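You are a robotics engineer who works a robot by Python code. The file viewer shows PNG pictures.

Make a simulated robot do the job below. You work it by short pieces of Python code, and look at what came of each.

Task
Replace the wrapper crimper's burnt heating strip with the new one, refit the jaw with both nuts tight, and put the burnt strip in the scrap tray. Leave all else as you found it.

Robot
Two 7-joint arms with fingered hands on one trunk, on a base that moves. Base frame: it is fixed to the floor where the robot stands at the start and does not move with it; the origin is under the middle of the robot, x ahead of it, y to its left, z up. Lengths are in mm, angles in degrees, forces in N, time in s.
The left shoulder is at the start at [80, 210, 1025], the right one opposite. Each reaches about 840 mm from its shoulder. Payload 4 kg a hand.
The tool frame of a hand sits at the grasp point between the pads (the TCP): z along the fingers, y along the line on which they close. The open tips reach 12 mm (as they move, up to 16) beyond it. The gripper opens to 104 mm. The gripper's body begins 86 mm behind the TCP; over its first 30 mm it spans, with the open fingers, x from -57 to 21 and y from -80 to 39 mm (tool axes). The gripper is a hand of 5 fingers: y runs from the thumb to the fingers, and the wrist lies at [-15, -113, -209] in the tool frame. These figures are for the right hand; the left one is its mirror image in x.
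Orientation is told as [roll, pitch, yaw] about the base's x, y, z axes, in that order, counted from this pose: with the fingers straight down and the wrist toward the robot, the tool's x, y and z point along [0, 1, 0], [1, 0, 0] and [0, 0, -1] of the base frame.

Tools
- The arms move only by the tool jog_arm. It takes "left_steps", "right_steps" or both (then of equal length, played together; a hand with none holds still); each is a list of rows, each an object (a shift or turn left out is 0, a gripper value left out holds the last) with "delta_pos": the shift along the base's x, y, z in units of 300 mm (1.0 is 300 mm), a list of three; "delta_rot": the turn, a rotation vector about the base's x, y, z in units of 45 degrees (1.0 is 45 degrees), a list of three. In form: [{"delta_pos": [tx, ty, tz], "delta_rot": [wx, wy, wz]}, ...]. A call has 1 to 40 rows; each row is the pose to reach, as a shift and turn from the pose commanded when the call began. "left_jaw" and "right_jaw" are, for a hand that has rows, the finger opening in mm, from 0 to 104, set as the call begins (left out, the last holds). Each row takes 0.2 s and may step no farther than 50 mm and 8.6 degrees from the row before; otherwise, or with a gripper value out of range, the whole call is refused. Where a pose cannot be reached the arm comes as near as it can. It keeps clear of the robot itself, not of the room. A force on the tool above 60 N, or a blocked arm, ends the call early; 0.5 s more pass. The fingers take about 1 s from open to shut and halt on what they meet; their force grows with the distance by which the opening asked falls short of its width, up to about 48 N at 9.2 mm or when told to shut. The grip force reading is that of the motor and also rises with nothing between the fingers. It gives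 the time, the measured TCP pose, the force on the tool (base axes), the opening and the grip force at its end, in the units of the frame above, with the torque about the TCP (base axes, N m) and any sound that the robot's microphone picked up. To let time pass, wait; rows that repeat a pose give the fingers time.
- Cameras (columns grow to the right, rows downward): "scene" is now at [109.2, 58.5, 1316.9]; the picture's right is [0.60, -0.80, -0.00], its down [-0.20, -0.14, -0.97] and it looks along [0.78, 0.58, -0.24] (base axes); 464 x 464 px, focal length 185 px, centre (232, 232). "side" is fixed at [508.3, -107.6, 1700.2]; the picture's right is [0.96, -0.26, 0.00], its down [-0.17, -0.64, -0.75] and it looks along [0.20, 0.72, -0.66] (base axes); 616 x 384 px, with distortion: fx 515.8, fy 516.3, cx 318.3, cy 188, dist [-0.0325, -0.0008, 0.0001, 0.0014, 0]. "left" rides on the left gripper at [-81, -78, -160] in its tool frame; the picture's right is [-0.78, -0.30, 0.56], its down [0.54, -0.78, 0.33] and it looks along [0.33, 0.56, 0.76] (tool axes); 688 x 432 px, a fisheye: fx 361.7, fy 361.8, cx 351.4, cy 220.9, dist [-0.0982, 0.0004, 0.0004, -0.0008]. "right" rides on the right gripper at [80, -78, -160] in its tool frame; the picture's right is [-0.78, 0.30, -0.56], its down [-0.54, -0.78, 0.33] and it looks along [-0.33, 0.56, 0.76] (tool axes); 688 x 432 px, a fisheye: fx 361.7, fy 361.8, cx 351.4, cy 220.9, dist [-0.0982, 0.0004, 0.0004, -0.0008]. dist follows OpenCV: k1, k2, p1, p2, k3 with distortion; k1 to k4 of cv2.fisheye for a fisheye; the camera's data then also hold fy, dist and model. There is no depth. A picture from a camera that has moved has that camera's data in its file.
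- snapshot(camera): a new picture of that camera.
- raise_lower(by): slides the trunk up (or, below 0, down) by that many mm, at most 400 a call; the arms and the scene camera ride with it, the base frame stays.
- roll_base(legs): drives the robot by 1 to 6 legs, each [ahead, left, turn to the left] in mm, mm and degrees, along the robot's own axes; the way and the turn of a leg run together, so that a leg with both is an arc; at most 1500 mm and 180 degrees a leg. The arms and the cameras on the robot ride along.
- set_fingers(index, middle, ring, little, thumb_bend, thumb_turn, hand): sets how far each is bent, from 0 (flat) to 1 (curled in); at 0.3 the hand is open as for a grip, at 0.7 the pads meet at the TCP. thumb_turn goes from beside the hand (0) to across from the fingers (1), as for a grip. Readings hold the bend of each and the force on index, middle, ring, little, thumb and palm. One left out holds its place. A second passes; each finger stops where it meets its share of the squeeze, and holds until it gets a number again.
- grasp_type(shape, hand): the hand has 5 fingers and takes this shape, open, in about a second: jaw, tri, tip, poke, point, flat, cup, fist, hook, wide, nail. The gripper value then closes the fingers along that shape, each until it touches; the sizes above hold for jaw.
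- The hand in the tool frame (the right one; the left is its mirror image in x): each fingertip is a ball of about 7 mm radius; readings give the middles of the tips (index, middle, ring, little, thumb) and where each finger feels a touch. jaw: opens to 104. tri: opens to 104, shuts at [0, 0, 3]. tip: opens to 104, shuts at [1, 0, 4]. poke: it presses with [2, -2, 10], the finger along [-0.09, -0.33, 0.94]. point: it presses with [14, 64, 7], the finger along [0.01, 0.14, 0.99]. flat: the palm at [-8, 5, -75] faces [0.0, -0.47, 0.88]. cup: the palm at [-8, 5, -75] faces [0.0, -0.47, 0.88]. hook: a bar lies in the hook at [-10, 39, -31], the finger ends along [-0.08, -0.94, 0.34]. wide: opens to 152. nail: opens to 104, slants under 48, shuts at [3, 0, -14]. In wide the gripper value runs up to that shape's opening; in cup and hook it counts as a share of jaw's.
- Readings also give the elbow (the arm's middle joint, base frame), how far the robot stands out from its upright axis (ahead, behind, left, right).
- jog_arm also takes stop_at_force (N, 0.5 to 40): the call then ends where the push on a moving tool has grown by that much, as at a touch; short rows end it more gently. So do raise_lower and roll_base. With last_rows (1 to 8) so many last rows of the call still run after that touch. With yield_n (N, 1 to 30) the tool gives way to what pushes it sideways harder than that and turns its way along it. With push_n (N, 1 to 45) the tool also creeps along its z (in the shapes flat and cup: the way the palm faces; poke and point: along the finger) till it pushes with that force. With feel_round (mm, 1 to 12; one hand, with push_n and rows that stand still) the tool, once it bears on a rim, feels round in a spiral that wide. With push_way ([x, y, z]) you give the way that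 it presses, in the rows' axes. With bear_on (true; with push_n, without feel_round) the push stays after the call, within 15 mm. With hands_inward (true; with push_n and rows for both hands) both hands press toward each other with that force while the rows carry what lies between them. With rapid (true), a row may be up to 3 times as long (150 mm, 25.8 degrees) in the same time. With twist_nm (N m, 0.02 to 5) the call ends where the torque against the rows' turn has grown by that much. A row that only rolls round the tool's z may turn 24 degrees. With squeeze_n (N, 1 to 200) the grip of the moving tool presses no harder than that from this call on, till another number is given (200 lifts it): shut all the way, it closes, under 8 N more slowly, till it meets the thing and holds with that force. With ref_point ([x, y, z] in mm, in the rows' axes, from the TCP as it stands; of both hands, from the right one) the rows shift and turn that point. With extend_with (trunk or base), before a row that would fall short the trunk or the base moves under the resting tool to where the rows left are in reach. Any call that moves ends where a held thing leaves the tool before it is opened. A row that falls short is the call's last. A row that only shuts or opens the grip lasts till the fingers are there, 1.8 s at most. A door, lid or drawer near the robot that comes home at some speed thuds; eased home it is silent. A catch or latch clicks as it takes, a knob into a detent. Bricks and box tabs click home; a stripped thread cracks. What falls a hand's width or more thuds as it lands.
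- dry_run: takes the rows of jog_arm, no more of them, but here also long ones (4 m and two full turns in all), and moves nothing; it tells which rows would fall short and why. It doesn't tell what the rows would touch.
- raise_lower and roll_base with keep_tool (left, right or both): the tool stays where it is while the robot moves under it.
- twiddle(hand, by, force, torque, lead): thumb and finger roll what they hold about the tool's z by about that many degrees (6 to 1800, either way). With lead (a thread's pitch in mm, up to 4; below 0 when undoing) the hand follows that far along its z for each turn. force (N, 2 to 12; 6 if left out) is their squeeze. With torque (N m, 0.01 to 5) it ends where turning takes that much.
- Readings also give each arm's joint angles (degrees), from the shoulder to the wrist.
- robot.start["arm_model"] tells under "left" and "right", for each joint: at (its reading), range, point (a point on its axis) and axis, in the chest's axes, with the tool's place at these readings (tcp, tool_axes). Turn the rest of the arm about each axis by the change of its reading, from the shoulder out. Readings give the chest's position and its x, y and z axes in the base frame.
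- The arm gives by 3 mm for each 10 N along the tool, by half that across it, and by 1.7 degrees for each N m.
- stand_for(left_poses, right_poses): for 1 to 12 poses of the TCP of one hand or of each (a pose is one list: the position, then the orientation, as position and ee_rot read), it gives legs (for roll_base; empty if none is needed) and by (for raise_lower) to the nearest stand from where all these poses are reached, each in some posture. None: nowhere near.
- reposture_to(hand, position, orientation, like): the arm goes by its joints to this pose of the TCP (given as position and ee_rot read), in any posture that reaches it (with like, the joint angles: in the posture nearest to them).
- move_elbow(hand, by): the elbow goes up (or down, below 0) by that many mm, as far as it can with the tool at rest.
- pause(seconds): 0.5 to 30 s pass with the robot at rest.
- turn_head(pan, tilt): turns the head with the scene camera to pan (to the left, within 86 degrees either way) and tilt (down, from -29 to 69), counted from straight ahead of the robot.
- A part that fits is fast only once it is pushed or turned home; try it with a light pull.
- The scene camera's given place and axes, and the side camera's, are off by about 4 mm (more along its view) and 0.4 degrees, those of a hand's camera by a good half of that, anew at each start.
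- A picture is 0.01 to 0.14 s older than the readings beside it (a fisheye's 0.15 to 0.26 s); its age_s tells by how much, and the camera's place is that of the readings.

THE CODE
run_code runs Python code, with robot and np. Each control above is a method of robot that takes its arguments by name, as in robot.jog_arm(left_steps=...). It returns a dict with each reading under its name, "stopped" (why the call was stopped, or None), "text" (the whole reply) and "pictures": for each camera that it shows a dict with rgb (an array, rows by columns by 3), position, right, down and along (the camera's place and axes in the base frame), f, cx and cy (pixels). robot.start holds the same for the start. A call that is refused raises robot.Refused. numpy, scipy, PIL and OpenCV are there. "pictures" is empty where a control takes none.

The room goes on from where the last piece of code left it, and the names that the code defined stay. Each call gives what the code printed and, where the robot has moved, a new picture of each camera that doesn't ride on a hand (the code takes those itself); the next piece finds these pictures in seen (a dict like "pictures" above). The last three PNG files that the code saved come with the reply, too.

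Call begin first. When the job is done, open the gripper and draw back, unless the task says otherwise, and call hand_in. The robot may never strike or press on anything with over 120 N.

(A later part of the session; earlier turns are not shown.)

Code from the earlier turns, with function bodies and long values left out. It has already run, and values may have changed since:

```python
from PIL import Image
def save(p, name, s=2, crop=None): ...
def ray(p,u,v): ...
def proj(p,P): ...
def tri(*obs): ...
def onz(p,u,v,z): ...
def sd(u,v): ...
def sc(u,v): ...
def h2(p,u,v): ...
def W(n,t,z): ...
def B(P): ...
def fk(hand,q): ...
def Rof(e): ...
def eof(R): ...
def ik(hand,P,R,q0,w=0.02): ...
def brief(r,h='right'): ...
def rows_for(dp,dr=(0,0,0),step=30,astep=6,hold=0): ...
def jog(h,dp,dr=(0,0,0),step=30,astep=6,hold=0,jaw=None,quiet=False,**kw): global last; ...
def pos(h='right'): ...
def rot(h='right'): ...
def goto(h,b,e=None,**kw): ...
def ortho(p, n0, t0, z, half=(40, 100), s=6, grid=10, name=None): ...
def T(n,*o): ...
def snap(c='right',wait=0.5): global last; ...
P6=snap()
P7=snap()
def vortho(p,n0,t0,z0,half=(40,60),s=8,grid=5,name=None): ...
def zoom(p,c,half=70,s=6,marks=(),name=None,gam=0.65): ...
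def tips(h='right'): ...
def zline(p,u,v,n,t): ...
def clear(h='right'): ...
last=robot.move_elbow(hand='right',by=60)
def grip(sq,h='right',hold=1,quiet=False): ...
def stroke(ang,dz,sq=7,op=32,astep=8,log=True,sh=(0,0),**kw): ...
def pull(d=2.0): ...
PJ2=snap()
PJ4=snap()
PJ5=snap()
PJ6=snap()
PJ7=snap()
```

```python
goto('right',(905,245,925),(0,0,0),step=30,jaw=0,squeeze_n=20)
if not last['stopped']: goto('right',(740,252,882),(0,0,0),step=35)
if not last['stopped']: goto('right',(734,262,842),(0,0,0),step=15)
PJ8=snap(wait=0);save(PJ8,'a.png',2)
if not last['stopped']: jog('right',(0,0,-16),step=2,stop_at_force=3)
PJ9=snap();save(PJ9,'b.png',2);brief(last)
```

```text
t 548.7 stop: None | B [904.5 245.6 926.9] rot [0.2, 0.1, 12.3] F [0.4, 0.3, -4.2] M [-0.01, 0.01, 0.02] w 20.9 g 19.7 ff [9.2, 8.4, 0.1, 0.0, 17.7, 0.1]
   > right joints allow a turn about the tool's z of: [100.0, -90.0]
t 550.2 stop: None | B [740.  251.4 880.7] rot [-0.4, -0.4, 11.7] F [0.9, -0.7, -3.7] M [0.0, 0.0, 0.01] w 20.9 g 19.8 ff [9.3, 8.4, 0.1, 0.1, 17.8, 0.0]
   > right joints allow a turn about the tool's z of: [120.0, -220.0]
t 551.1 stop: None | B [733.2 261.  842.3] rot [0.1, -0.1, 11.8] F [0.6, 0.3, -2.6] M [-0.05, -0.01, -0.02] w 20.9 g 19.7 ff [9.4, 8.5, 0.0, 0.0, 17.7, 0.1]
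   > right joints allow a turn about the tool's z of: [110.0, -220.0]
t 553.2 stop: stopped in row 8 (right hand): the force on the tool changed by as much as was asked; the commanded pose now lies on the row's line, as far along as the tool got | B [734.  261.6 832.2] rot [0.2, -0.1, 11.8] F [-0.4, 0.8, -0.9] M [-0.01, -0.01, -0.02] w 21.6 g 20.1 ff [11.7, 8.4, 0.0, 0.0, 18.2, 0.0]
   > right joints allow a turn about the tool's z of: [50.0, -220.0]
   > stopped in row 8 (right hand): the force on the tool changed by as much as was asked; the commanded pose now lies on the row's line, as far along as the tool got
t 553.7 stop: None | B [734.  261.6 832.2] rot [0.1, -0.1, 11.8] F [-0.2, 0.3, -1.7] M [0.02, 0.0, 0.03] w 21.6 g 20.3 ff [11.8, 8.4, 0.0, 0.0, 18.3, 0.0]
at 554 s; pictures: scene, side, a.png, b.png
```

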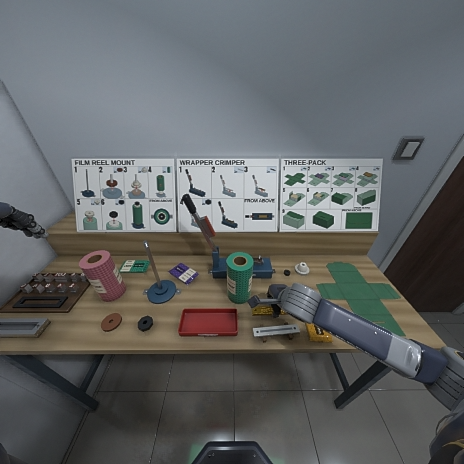

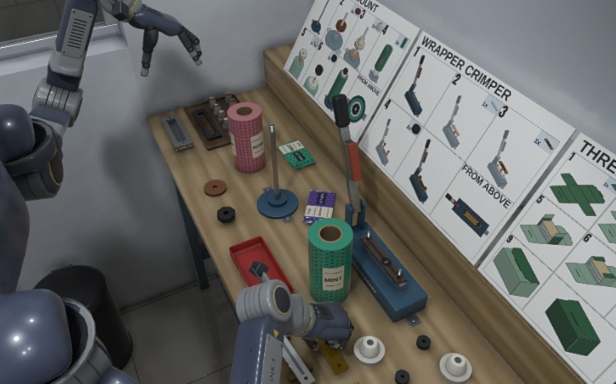

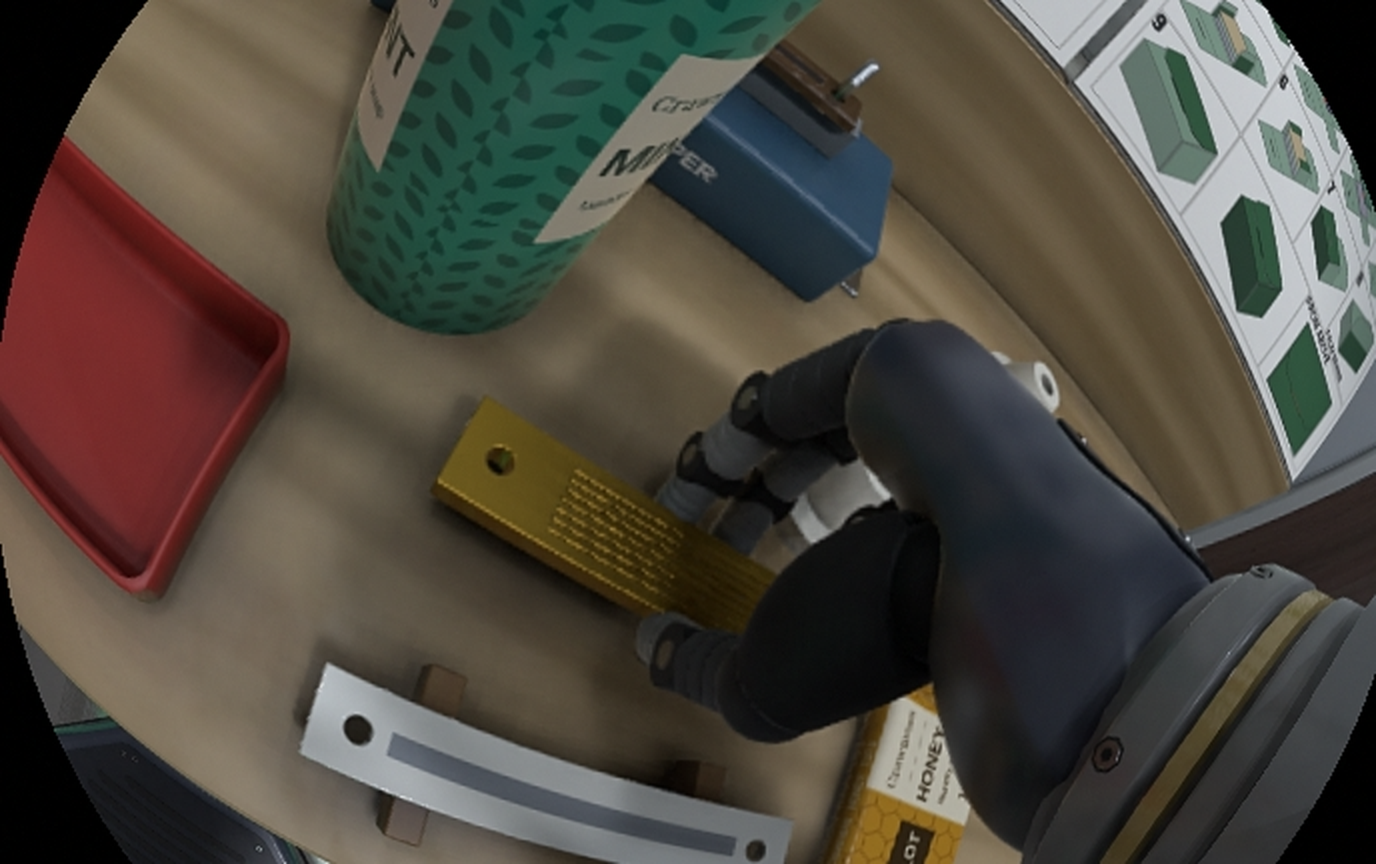

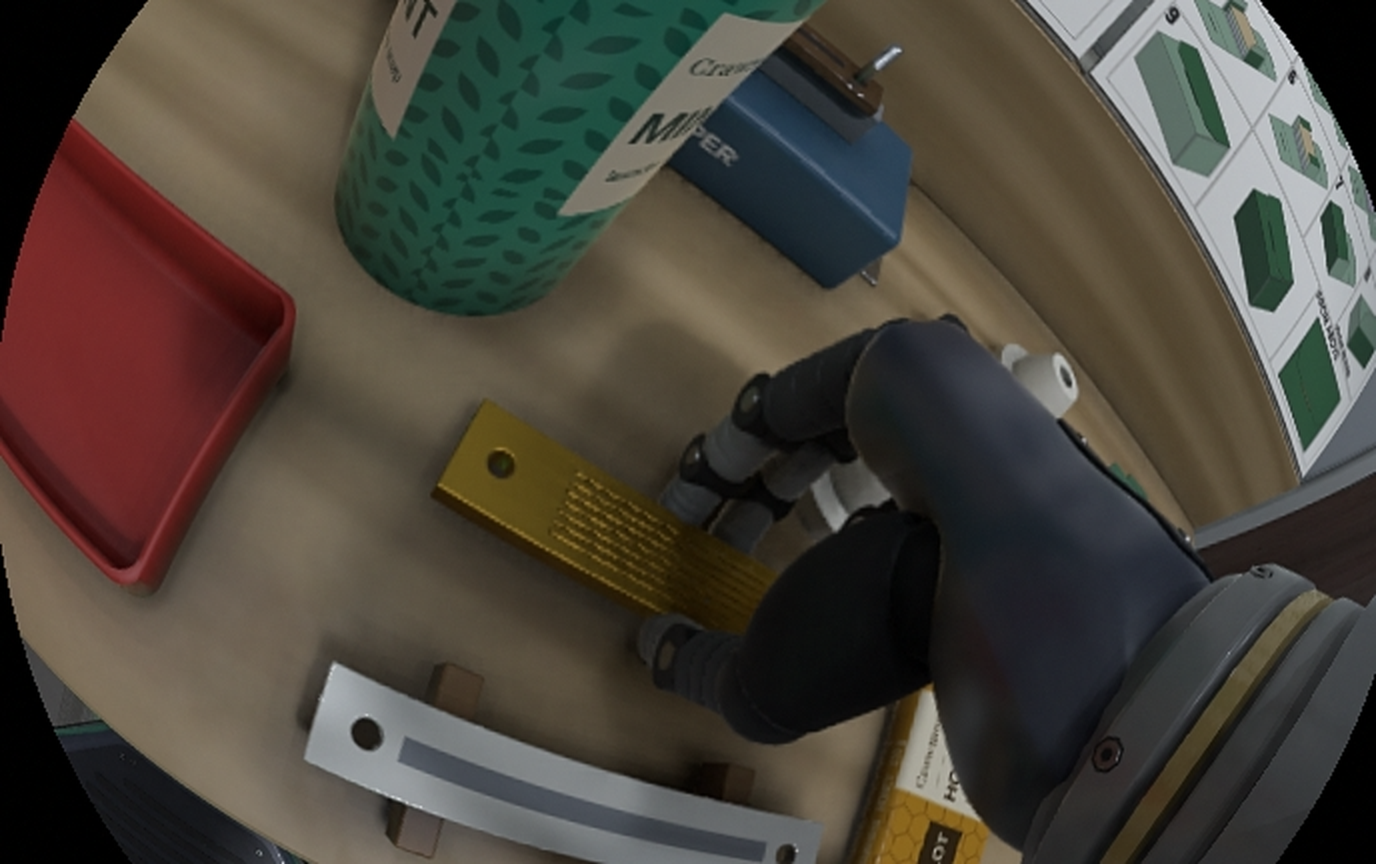

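```python
jog('right',(0,0,0),jaw=38,hold=4)
jog('right',(0,0,55),step=14)
PK0=snap();save(PK0,'a.png',2)
goto('right',(780,220,950),(0,0,0))
PK1=snap()
goto('right',(916,270,960),(0,0,0))
PK2=snap();save(PK2,'b.png',2)
Image.fromarray(np.vstack([ortho(PK2,916,347,888,half=(25,85),s=7,grid=5),vortho(PK1,904,300,885,half=(30,85),s=7)])).save('c.png')
```

```text
t 555.7 stop: None | B [733.9 261.9 832.2] rot [0.1, -0.1, 11.8] F [0.2, -0.5, 0.4] M [0.0, 0.0, 0.02] w 39.2 g 0.0 ff [0.5, 0.2, 0.0, 0.0, 0.0, 0.0]
   > right joints allow a turn about the tool's z of: [50.0, -220.0]
t 556.9 stop: None | B [733.7 262.2 887.3] rot [0.1, 0.0, 12.2] F [0.3, -0.4, 0.4] M [0.0, -0.01, -0.02] w 38.9 g 0.1 ff [0.0, 0.0, 0.0, 0.0, 0.1, 0.0]
   > right joints allow a turn about the tool's z of: [110.0, -220.0]
t 558.5 stop: None | B [778.7 219.4 950.6] rot [-0.1, 0.2, 11.8] F [0.4, -0.5, 0.0] M [0.01, 0.02, 0.0] w 38.9 g 0.1 ff [0.0, 0.0, 0.1, 0.0, 0.0, 0.0]
   > right joints allow a turn about the tool's z of: [140.0, -190.0]
t 560.5 stop: None | B [916.4 270.6 961.9] rot [-0.1, 0.1, 11.8] F [1.0, 0.1, 0.0] M [-0.04, 0.0, 0.01] w 38.9 g 0.1 ff [0.0, 0.0, 0.0, 0.0, 0.0, 0.1]
   > right joints allow a turn about the tool's z of: [90.0, -90.0]
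at 561 s; pictures: scene, side, a.png, b.png, c.png
```

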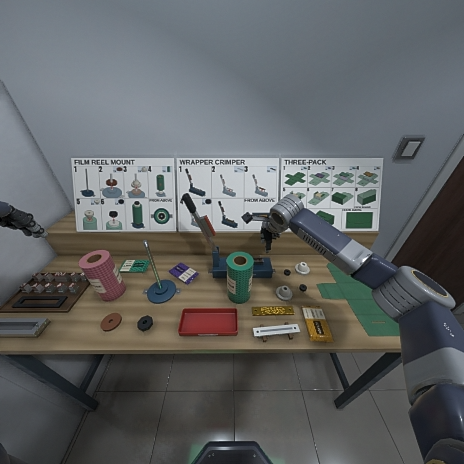

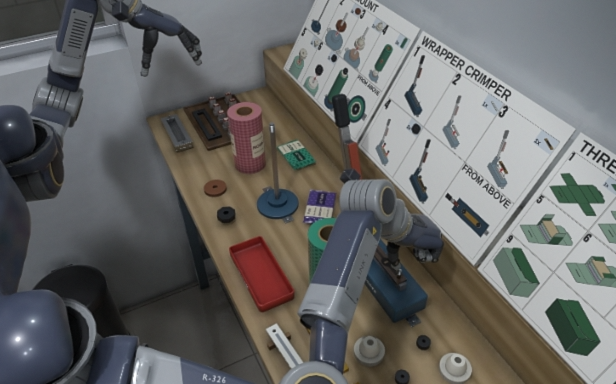

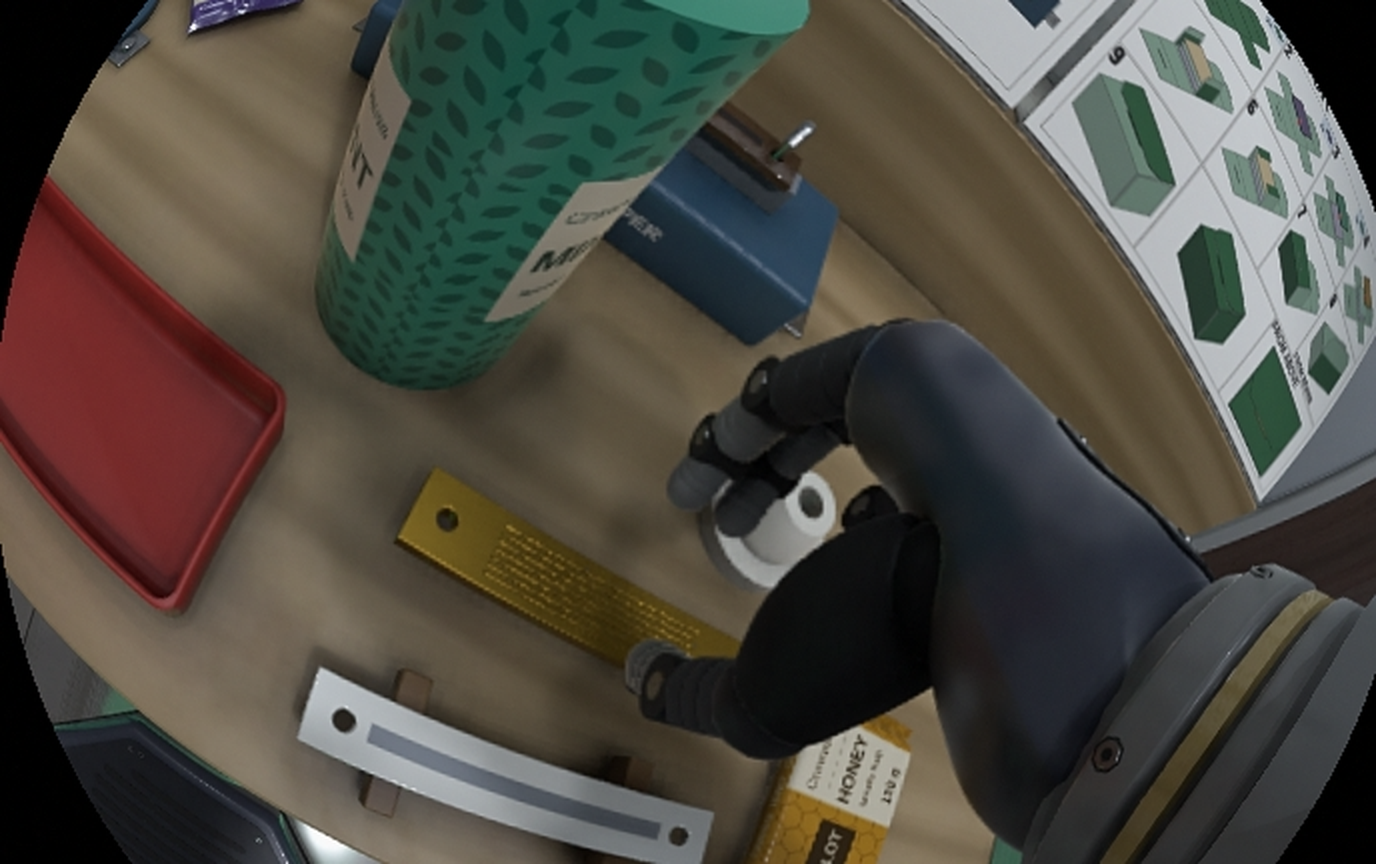

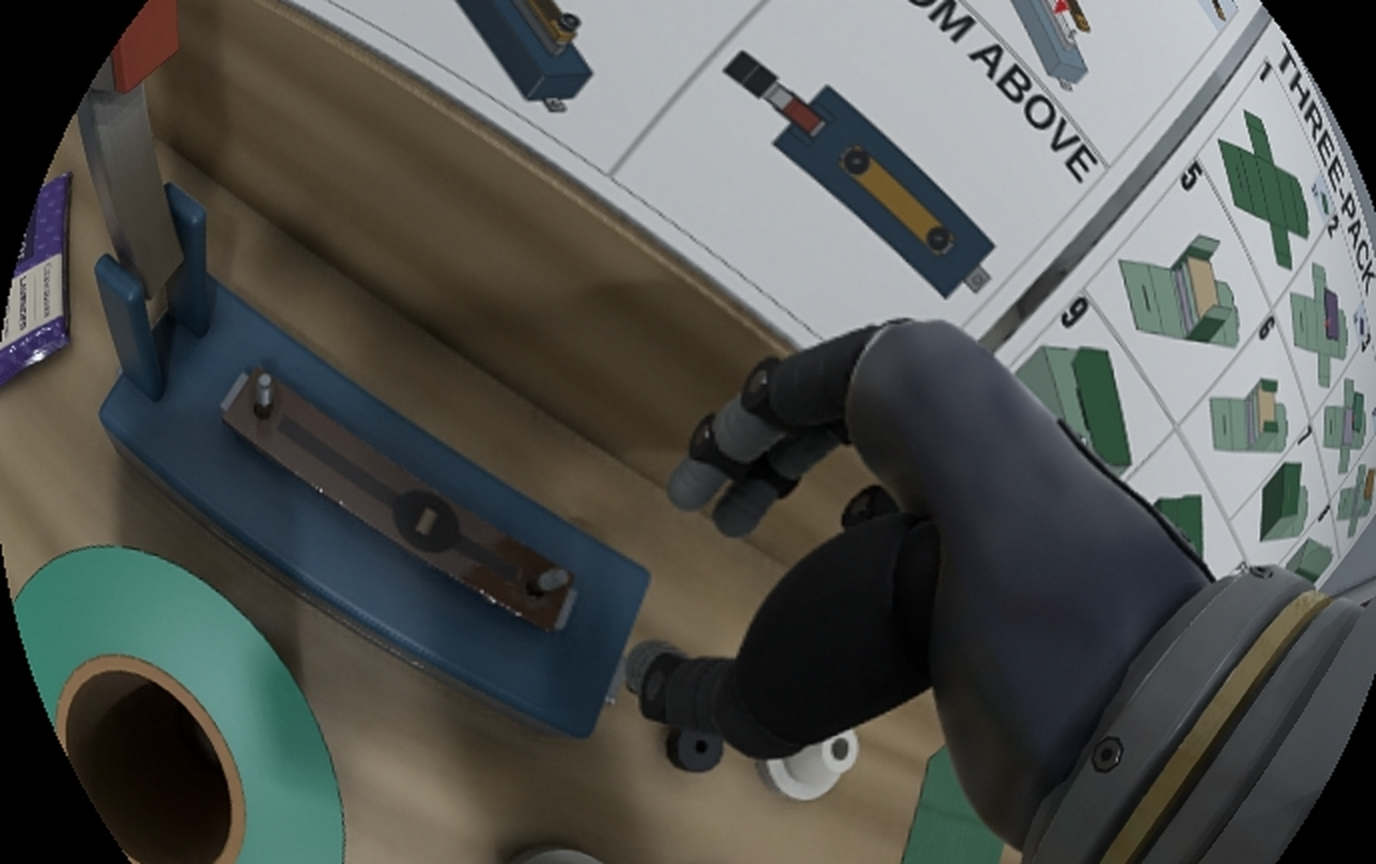

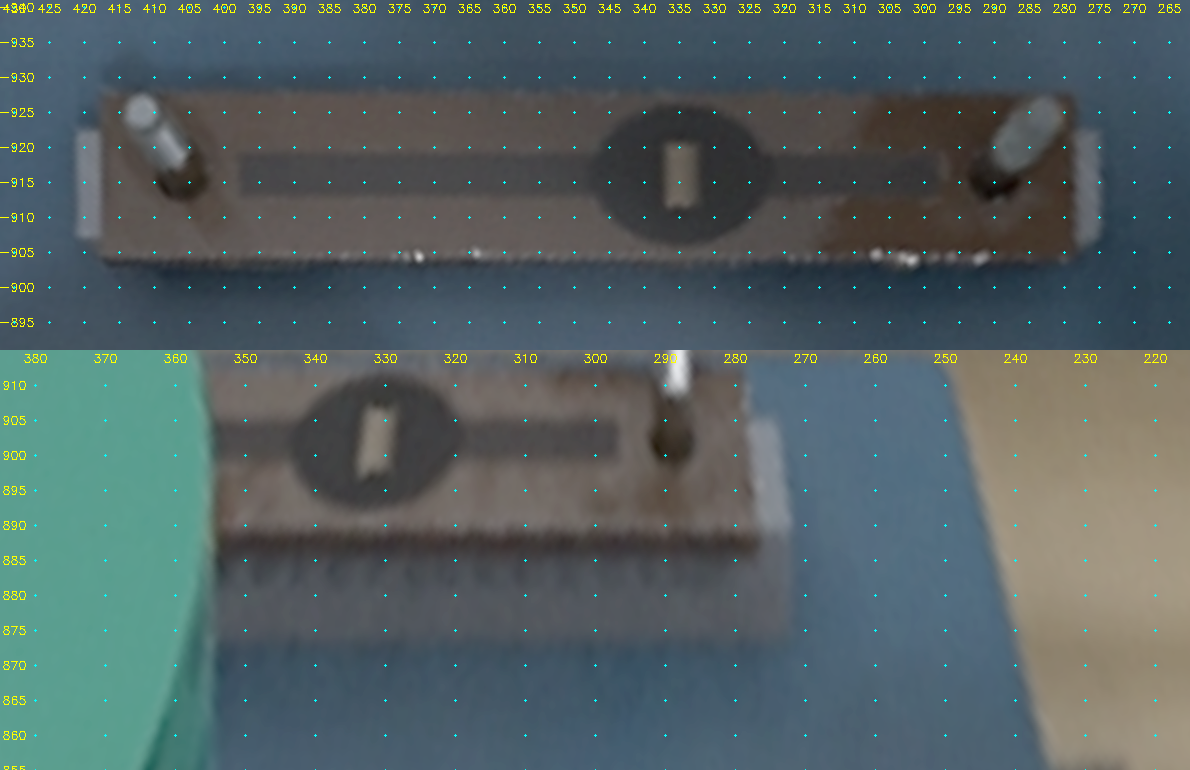

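```python
goto('right',(916,346.5,930),(0,0,0),step=20)
goto('right',(916.3,346.5,889.7),(0,0,0),step=5,stop_at_force=2.5)
PK3=snap();brief(last)
grip(8,hold=5);print(last['right_fingertips'])
PK4=snap();brief(last);StripSeat=dict(last)
Image.fromarray(np.hstack([zoom(p,(300,270),110,3) for p in (PK3,PK4)])).save('a.png')
```

```text
t 562.6 stop: None | B [917.1 348.2 928.5] rot [0.3, -0.3, 12.2] F [-0.2, -0.6, 0.6] M [0.01, 0.0, 0.02] w 38.9 g 0.1 ff [0.0, 0.0, 0.1, 0.0, 0.0, 0.0]
   > right joints allow a turn about the tool's z of: [70.0, -90.0]
t 564.7 stop: None | B [914.2 345.6 889.5] rot [0.1, 0.3, 12.2] F [0.4, 0.0, 0.6] M [-0.01, 0.02, 0.0] w 38.9 g 0.1 ff [0.1, 0.1, 0.1, 0.0, 0.0, 0.0]
   > right joints allow a turn about the tool's z of: [70.0, -90.0]
t 565.2 stop: None | B [914.3 345.9 889.5] rot [0.1, 0.3, 12.2] F [-0.2, -1.3, 0.1] M [-0.02, 0.0, 0.0] w 38.9 g 0.0 ff [0.1, 0.0, 0.1, 0.0, 0.0, 0.0]
t 567.5 stop: None | B [915.7 344.5 889.5] rot [0.1, 0.3, 12.2] F [2.2, 0.5, 0.3] M [0.03, -0.01, -0.01] w 20.7 g 7.5 ff [4.3, 4.3, 0.1, 0.0, 5.9, 0.0]
   > right joints allow a turn about the tool's z of: [70.0, -90.0]
[[9.3, 17.3, 4.1], [-9.0, 16.6, 3.9], [-25.1, -6.3, -64.6], [-37.1, -6.8, -70.8], [-0.5, -18.4, 1.9]]
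t 568.0 stop: None | B [915.7 344.5 889.5] rot [0.1, 0.3, 12.2] F [2.0, -0.2, -0.9] M [-0.02, -0.02, 0.02] w 20.7 g 7.6 ff [4.2, 4.4, 0.0, 0.1, 5.9, 0.0]
zoom origin 190 160 scale 3
zoom origin 190 160 scale 3
at 568 s; pictures: scene, side, a.png
```

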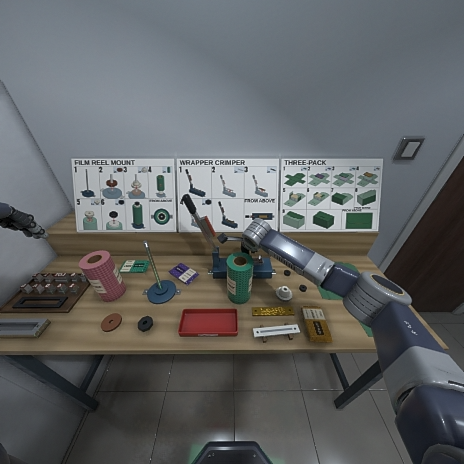

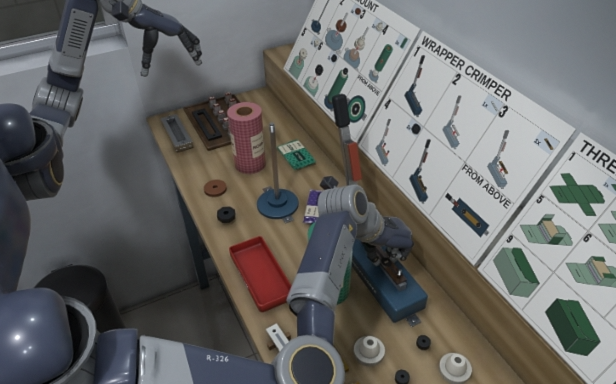

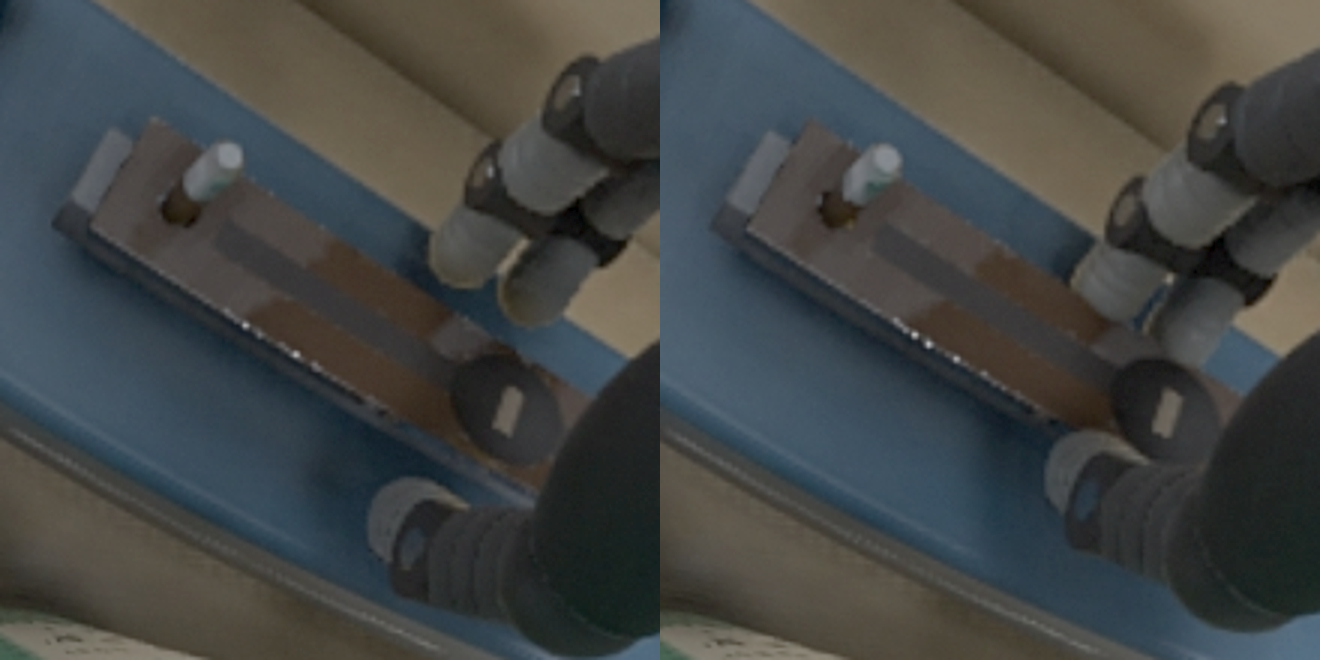

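```python
jog('right',W(1.0,0,0),hold=3)
jog('right',(0,0,10),step=2,stop_at_force=4)
PK5=snap();brief(last)
if not last['stopped']:
    jog('right',(0,0,22),step=3,stop_at_force=3)
PK6=snap();brief(last)
Image.fromarray(np.hstack([zoom(p,(300,270),110,3) for p in (PK5,PK6)])).save('a.png')
```

```text
t 568.9 stop: None | B [916.2 344.5 889.6] rot [0.1, 0.3, 12.2] F [1.5, 0.1, 0.7] M [0.01, -0.01, 0.01] w 20.7 g 8.2 ff [3.9, 3.8, 0.1, 0.1, 6.4, 0.1]
   > right joints allow a turn about the tool's z of: [70.0, -90.0]
t 570.3 stop: None | B [917.5 345.7 899.4] rot [0.2, 0.3, 12.2] F [1.0, 0.0, -0.5] M [0.02, -0.06, 0.01] w 20.7 g 8.4 ff [3.7, 3.6, 0.0, 0.0, 6.4, 0.0]
   > right joints allow a turn about the tool's z of: [70.0, -90.0]
t 570.8 stop: None | B [917.5 345.7 899.5] rot [0.1, 0.3, 12.2] F [0.2, -0.8, -0.1] M [0.02, -0.03, 0.02] w 20.7 g 8.2 ff [3.8, 3.5, 0.1, 0.1, 6.6, 0.0]
t 572.8 stop: None | B [918.3 345.2 922.4] rot [0.1, 0.3, 12.2] F [0.0, 0.6, -0.5] M [0.02, 0.0, 0.0] w 21.0 g 7.6 ff [3.5, 3.3, 0.0, 0.0, 6.9, 0.1]
   > right joints allow a turn about the tool's z of: [70.0, -90.0]
t 573.3 stop: None | B [918.4 345.2 922.2] rot [0.1, 0.3, 12.2] F [0.1, 0.4, -0.3] M [0.0, 0.01, -0.04] w 21.0 g 8.7 ff [3.5, 3.3, 0.0, 0.0, 6.9, 0.0]
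zoom origin 190 160 scale 3
zoom origin 190 160 scale 3
at 573 s; pictures: scene, side, a.png
```

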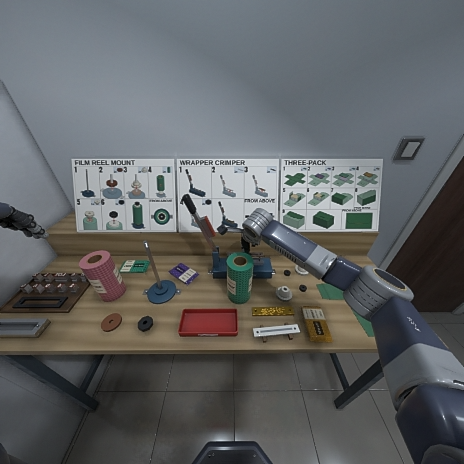

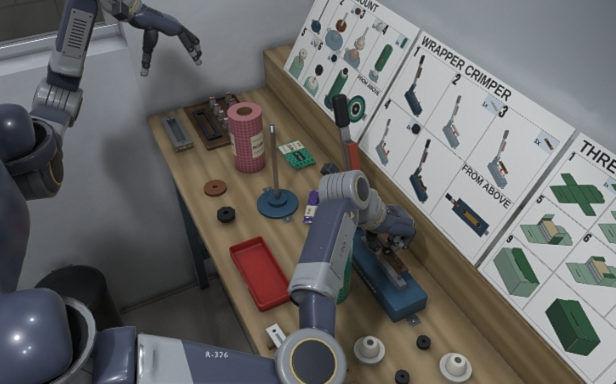

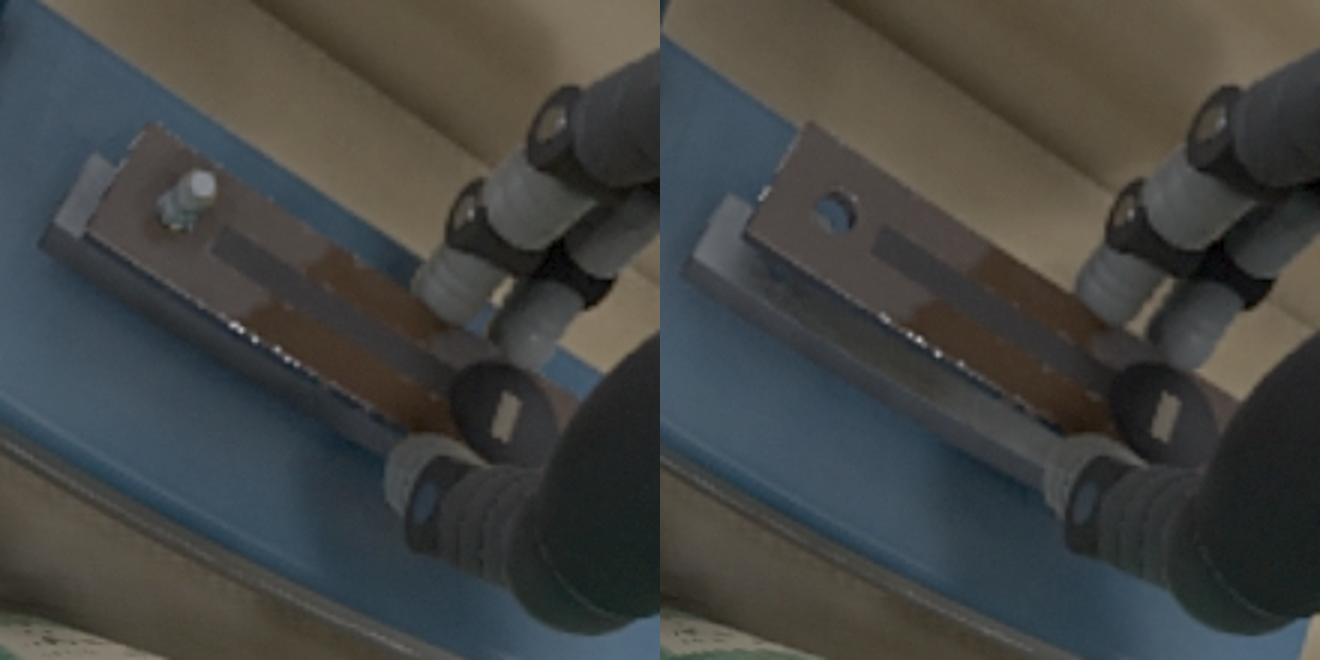

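```python
jog('right',(0,0,12),step=12,quiet=True)
for b in [(905,240,932),(700,240,895),(690,440,895)]:
    goto('right',b,(0,0,0),step=30)
    if last['stopped']: break
PT0=snap();save(PT0,'a.png',2);clear()
ortho(PT0,695,480,841,half=(70,130),s=4.5,grid=10,name='b.png');
```

```text
t 575.4 stop: None | B [904.5 239.6 931.4] rot [-0.2, -0.2, 11.6] F [0.0, 0.2, -1.0] M [-0.03, 0.01, -0.02] w 19.6 g 7.9 ff [3.2, 3.4, 0.1, 0.1, 6.6, 0.1]
   > right joints allow a turn about the tool's z of: [100.0, -90.0]
t 577.4 stop: None | B [699.  240.  896.2] rot [-0.1, 0.0, 12.2] F [0.0, 0.4, -0.3] M [0.0, -0.01, -0.05] w 19.6 g 7.8 ff [3.4, 3.4, 0.1, 0.0, 7.0, 0.1]
   > right joints allow a turn about the tool's z of: [100.0, -230.0]
t 579.4 stop: None | B [692.7 439.6 894.1] rot [0.0, 0.1, 12.3] F [-0.2, 0.1, -0.3] M [0.01, 0.0, 0.0] w 20.1 g 8.0 ff [3.3, 3.5, 0.0, 0.0, 6.6, 0.0]
   > right joints allow a turn about the tool's z of: [100.0, -230.0]
elbow [ 601.   134.4 1017.8] wrist [ 580.1  423.8 1103.1] roll clearance of axis 203 q [7.9, 64.8, -79.9, 104.7, 29.2, -102.7, 82.0] chest z 1149.1
at 580 s; pictures: scene, side, a.png, b.png
```

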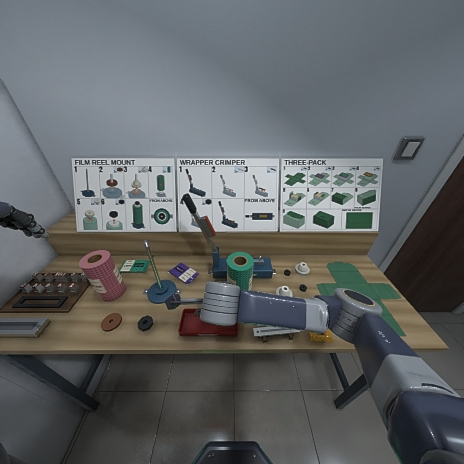

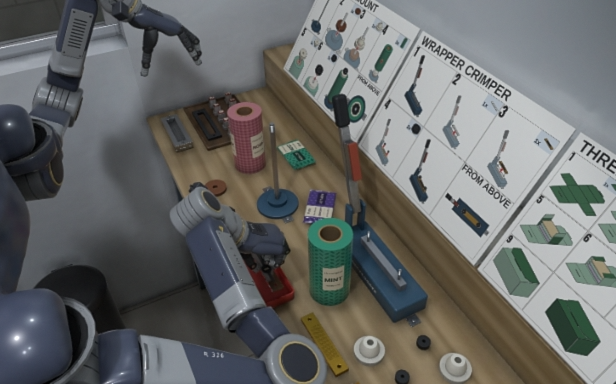

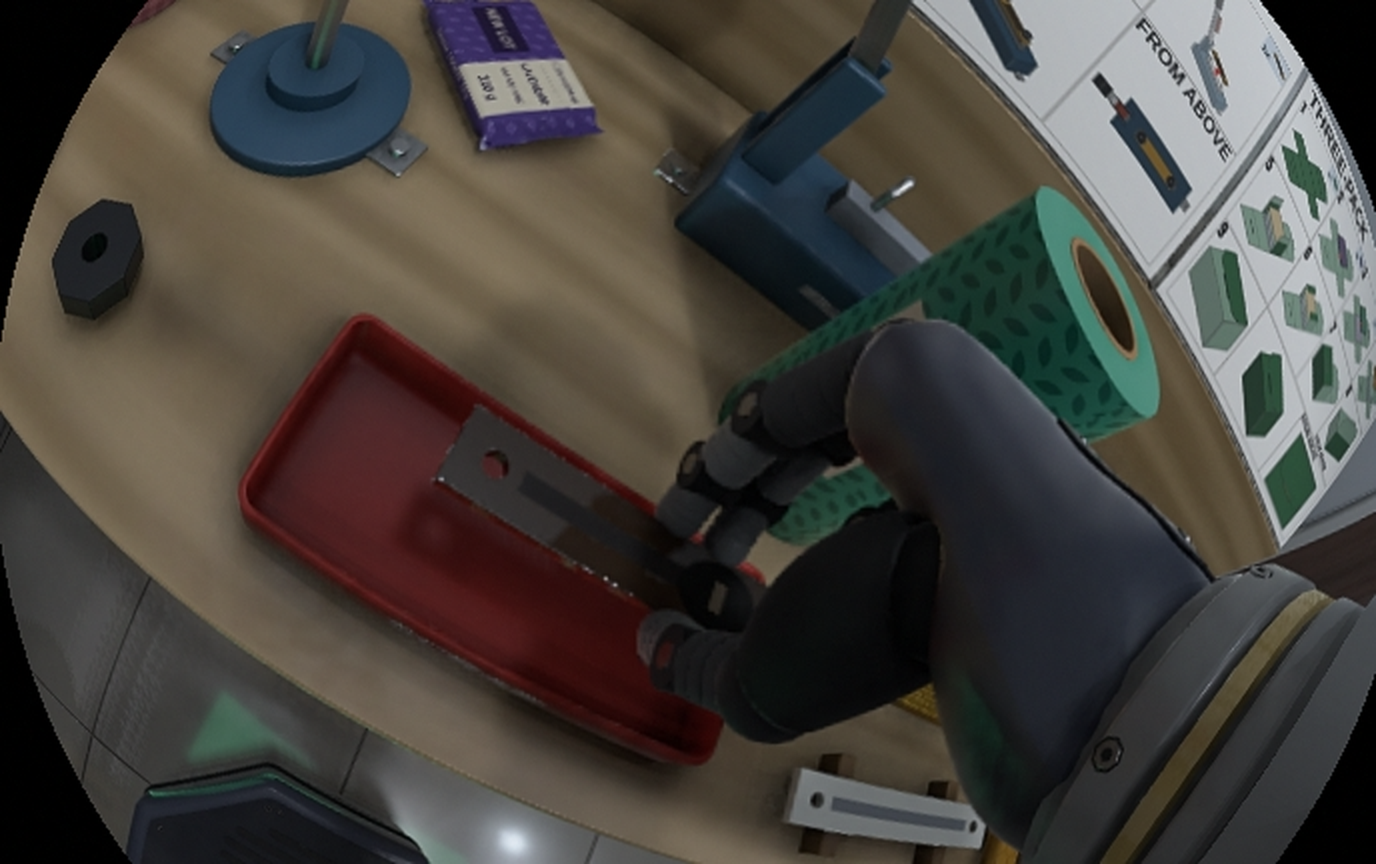

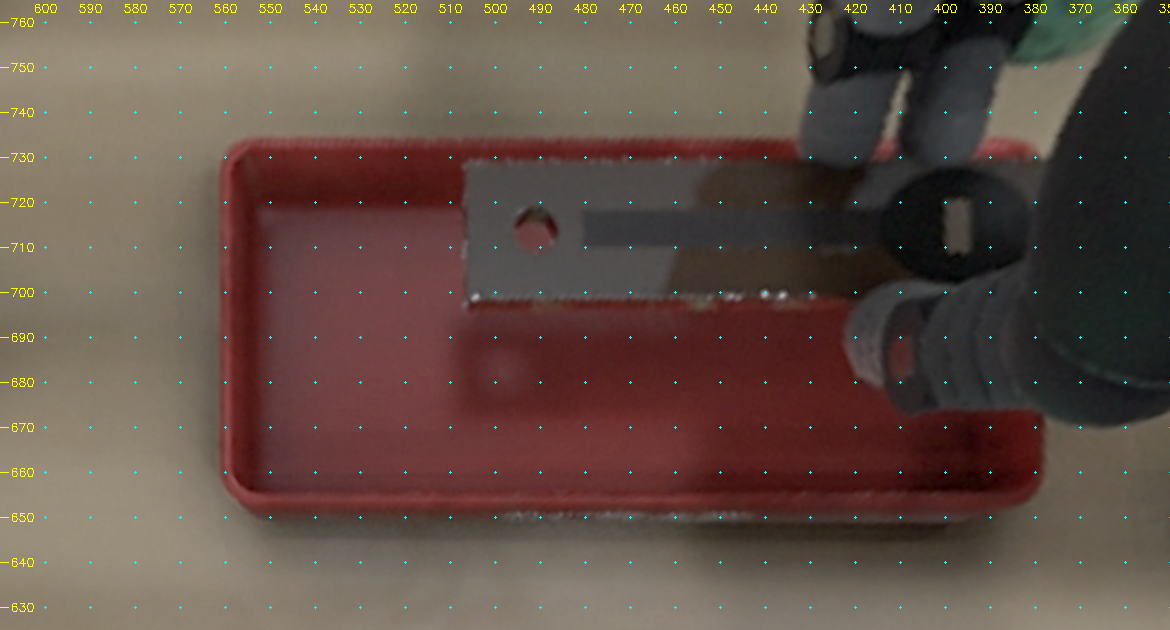

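```python
goto('right',(692,469,852),(0,0,0),step=15)
jog('right',(0,0,-20),step=2.5,stop_at_force=2)
if last['stopped']: jog('right',(0,0,1.5),quiet=True)
jog('right',(0,0,0),jaw=32,hold=4)
jog('right',(0,0,60),step=12)
PT1=snap();save(PT1,'a.png',2)
goto('right',(670,225,890),(0,0,0),jaw=39)
PN0=snap();save(PN0,'b.png',2)
ortho(PN0,663,265,836,half=(35,85),s=7,grid=5,name='c.png');
```

```text
t 581.0 stop: None | B [690.1 470.2 850.8] rot [0.1, 0.1, 11.8] F [-1.1, 0.0, -0.6] M [-0.01, 0.0, -0.01] w 20.1 g 8.4 ff [3.3, 3.5, 0.1, 0.0, 6.7, 0.0]
   > right joints allow a turn about the tool's z of: [100.0, -230.0]
t 583.1 stop: stopped in row 8 (right hand): the force on the tool changed by as much as was asked; the commanded pose now lies on the row's line, as far along as the tool got | B [691.2 470.  836.8] rot [0.1, 0.0, 11.8] F [0.7, -0.3, -0.1] M [0.0, -0.01, 0.0] w 20.5 g 7.8 ff [3.3, 4.5, 0.0, 0.0, 8.1, 0.0]
   > right joints allow a turn about the tool's z of: [100.0, -230.0]
   > stopped in row 8 (right hand): the force on the tool changed by as much as was asked; the commanded pose now lies on the row's line, as far along as the tool got
t 586.1 stop: None | B [691.1 468.4 840.8] rot [0.2, -0.1, 11.6] F [0.8, 1.3, 6.0] M [-0.01, -0.03, -0.14] w 30.2 g 0.0 ff [0.1, 11.9, 0.0, 0.1, 12.6, 0.0]
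   > right joints allow a turn about the tool's z of: [100.0, -230.0]
t 587.9 stop: None | B [691.  471.2 898.1] rot [0.2, 0.3, 11.7] F [-0.6, 0.7, 0.3] M [-0.03, -0.01, -0.02] w 32.2 g 0.1 ff [0.0, 0.1, 0.0, 0.0, 0.0, 0.0]
   > right joints allow a turn about the tool's z of: [100.0, -230.0]
t 590.8 stop: None | B [670.  222.6 890.1] rot [0.3, -0.4, 11.7] F [-0.3, 0.6, -0.2] M [0.0, -0.01, 0.0] w 39.9 g 0.1 ff [0.0, 0.0, 0.0, 0.0, 0.0, 0.0]
   > right joints allow a turn about the tool's z of: [100.0, -230.0]
at 591 s; pictures: scene, side, a.png, b.png, c.png
```

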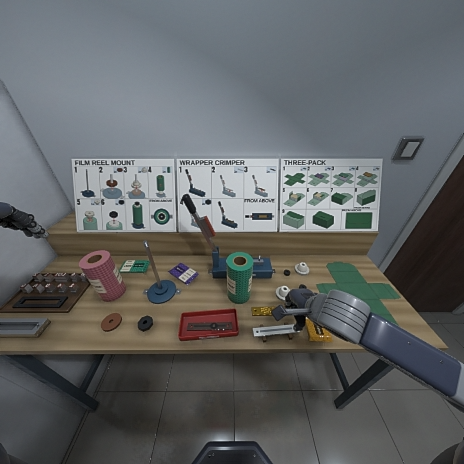

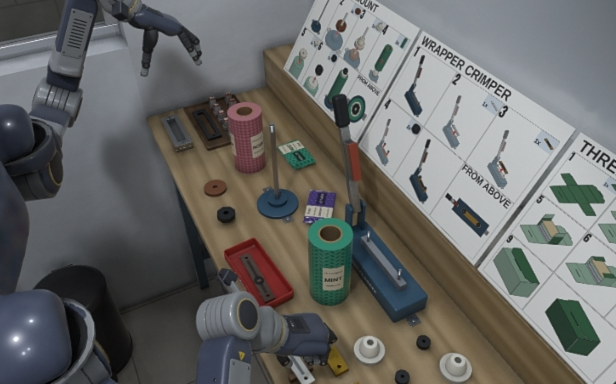

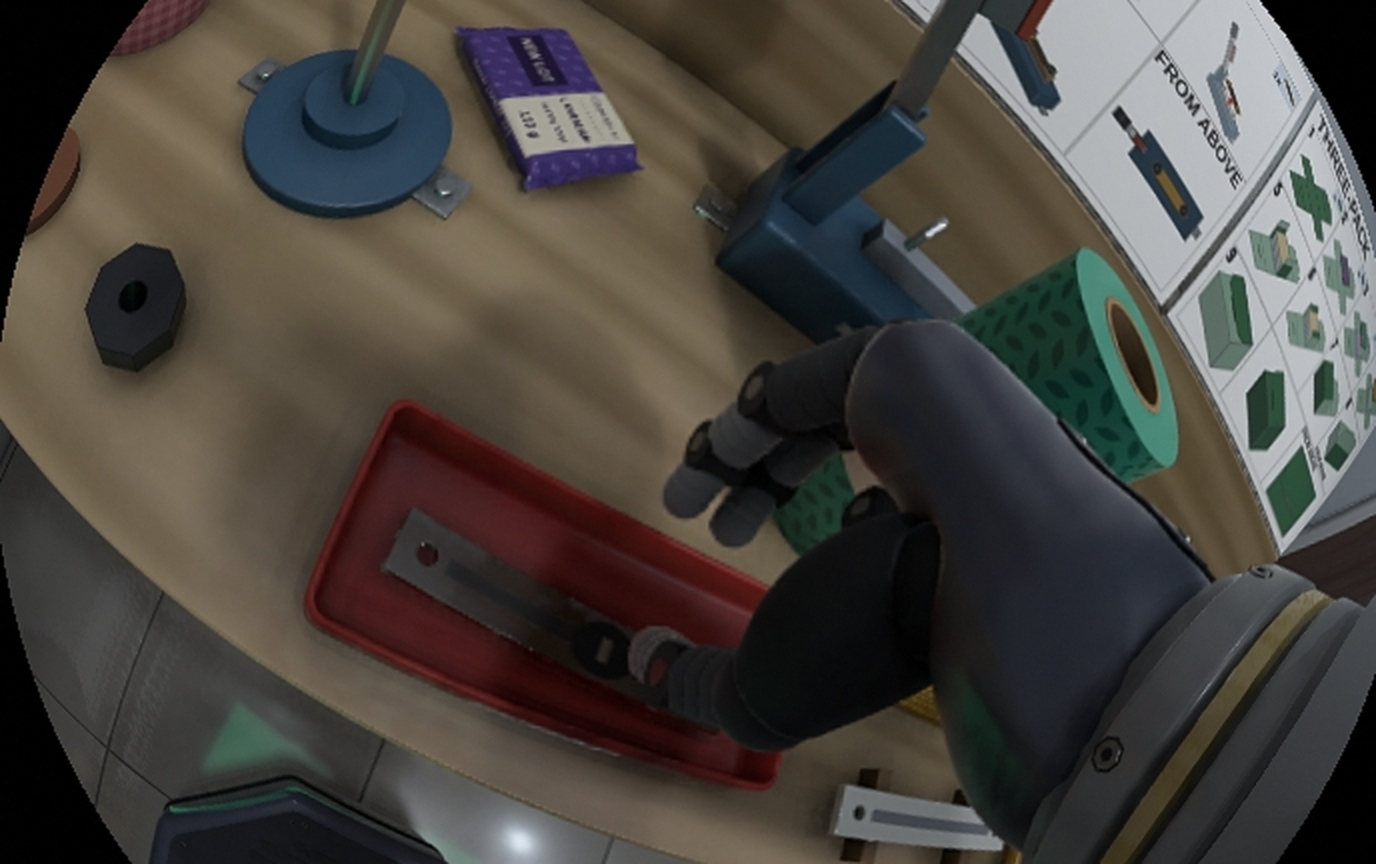

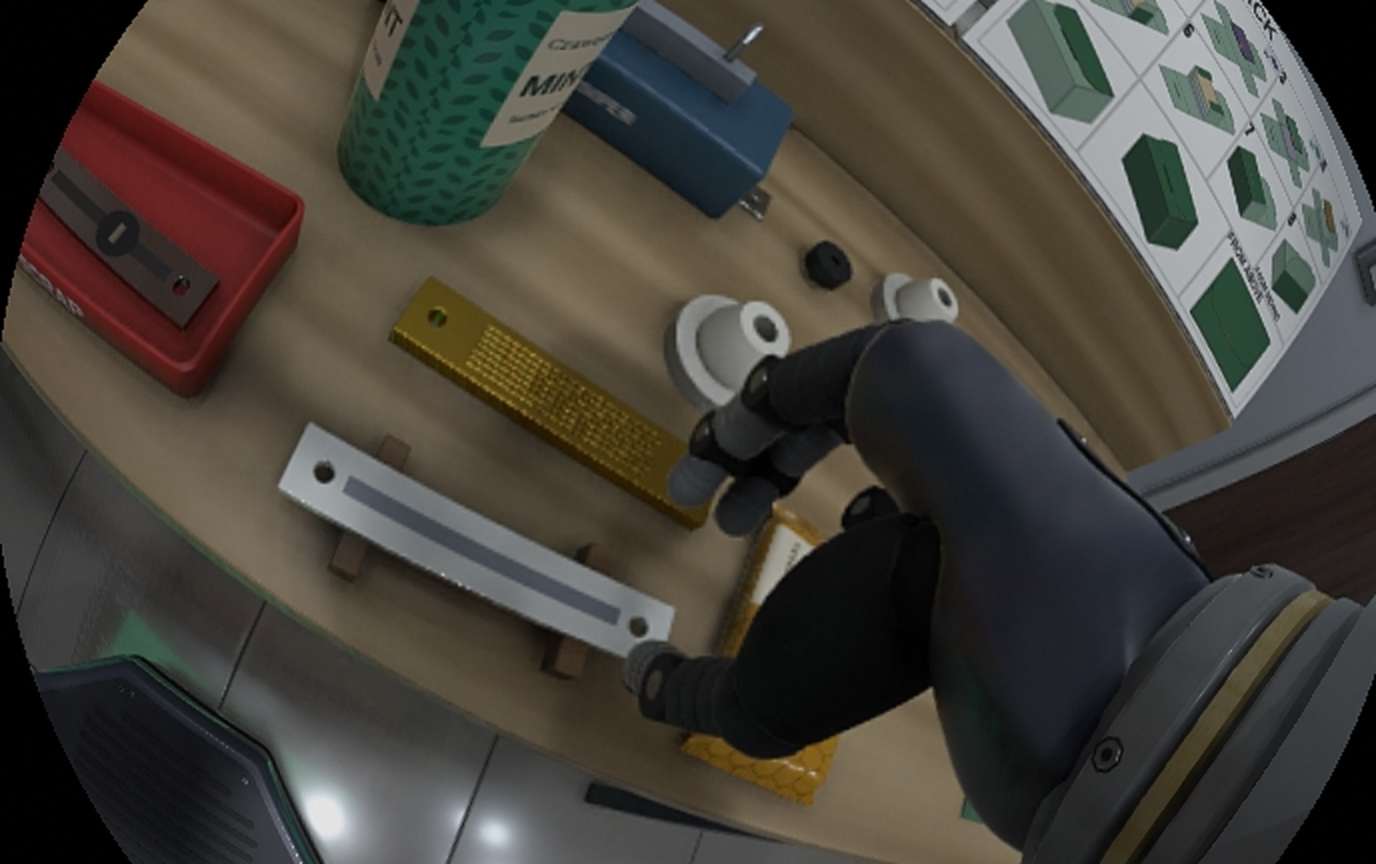

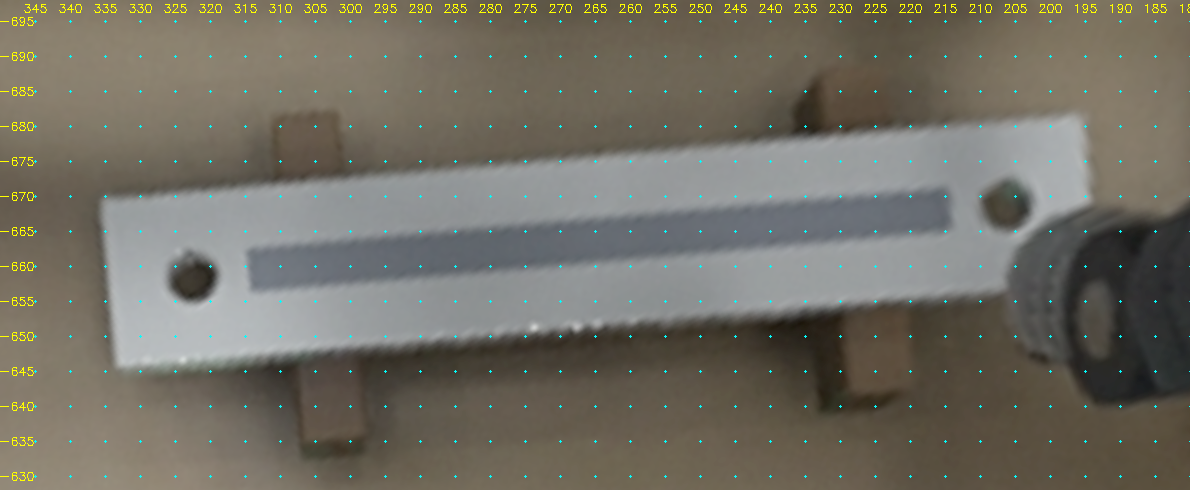

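```python
T('holeL',h2(P6,190,634),h2(P7,257,480),h2(PN0,324,472),h2(PK0,344,720),h2(PJ8,358,730),h2(PJ9,367,734),h2(PT0,817,800),h2(PT1,860,813))
T('holeR',h2(P6,412,750),h2(P7,546,629),h2(PN0,639,627),h2(PK0,679,836),h2(PJ8,755,850),h2(PT0,973,827))
goto('right',(663.5,264.7,862),(0,0,5.3),step=12)
PN1=snap();brief(last)
ortho(PN1,663,265,836,half=(35,85),s=7,grid=5,name='a.png');
```

```text
holeL [656.6 322.2 840. ] [1.1, 0.9, 0.5, 1.5, 1.2, 0.8, 0.3, 0.5]
holeR [667.1 207.5 839.2] [1.1, 0.3, 0.4, 2.3, 2.4, 0.6]
t 592.7 stop: None | B [662.  265.9 861.2] rot [-0.6, 0.0, 17.8] F [-0.9, 0.7, -0.6] M [0.0, 0.01, -0.04] w 39.9 g 0.1 ff [0.1, 0.0, 0.0, 0.0, 0.1, 0.0]
   > right joints allow a turn about the tool's z of: [100.0, -230.0]
t 593.2 stop: None | B [662.  265.7 861.3] rot [-0.5, 0.0, 17.8] F [0.2, 0.6, -0.8] M [-0.03, -0.03, -0.01] w 39.9 g 0.1 ff [0.0, 0.1, 0.1, 0.0, 0.1, 0.0]
at 593 s; pictures: scene, side, a.png
```

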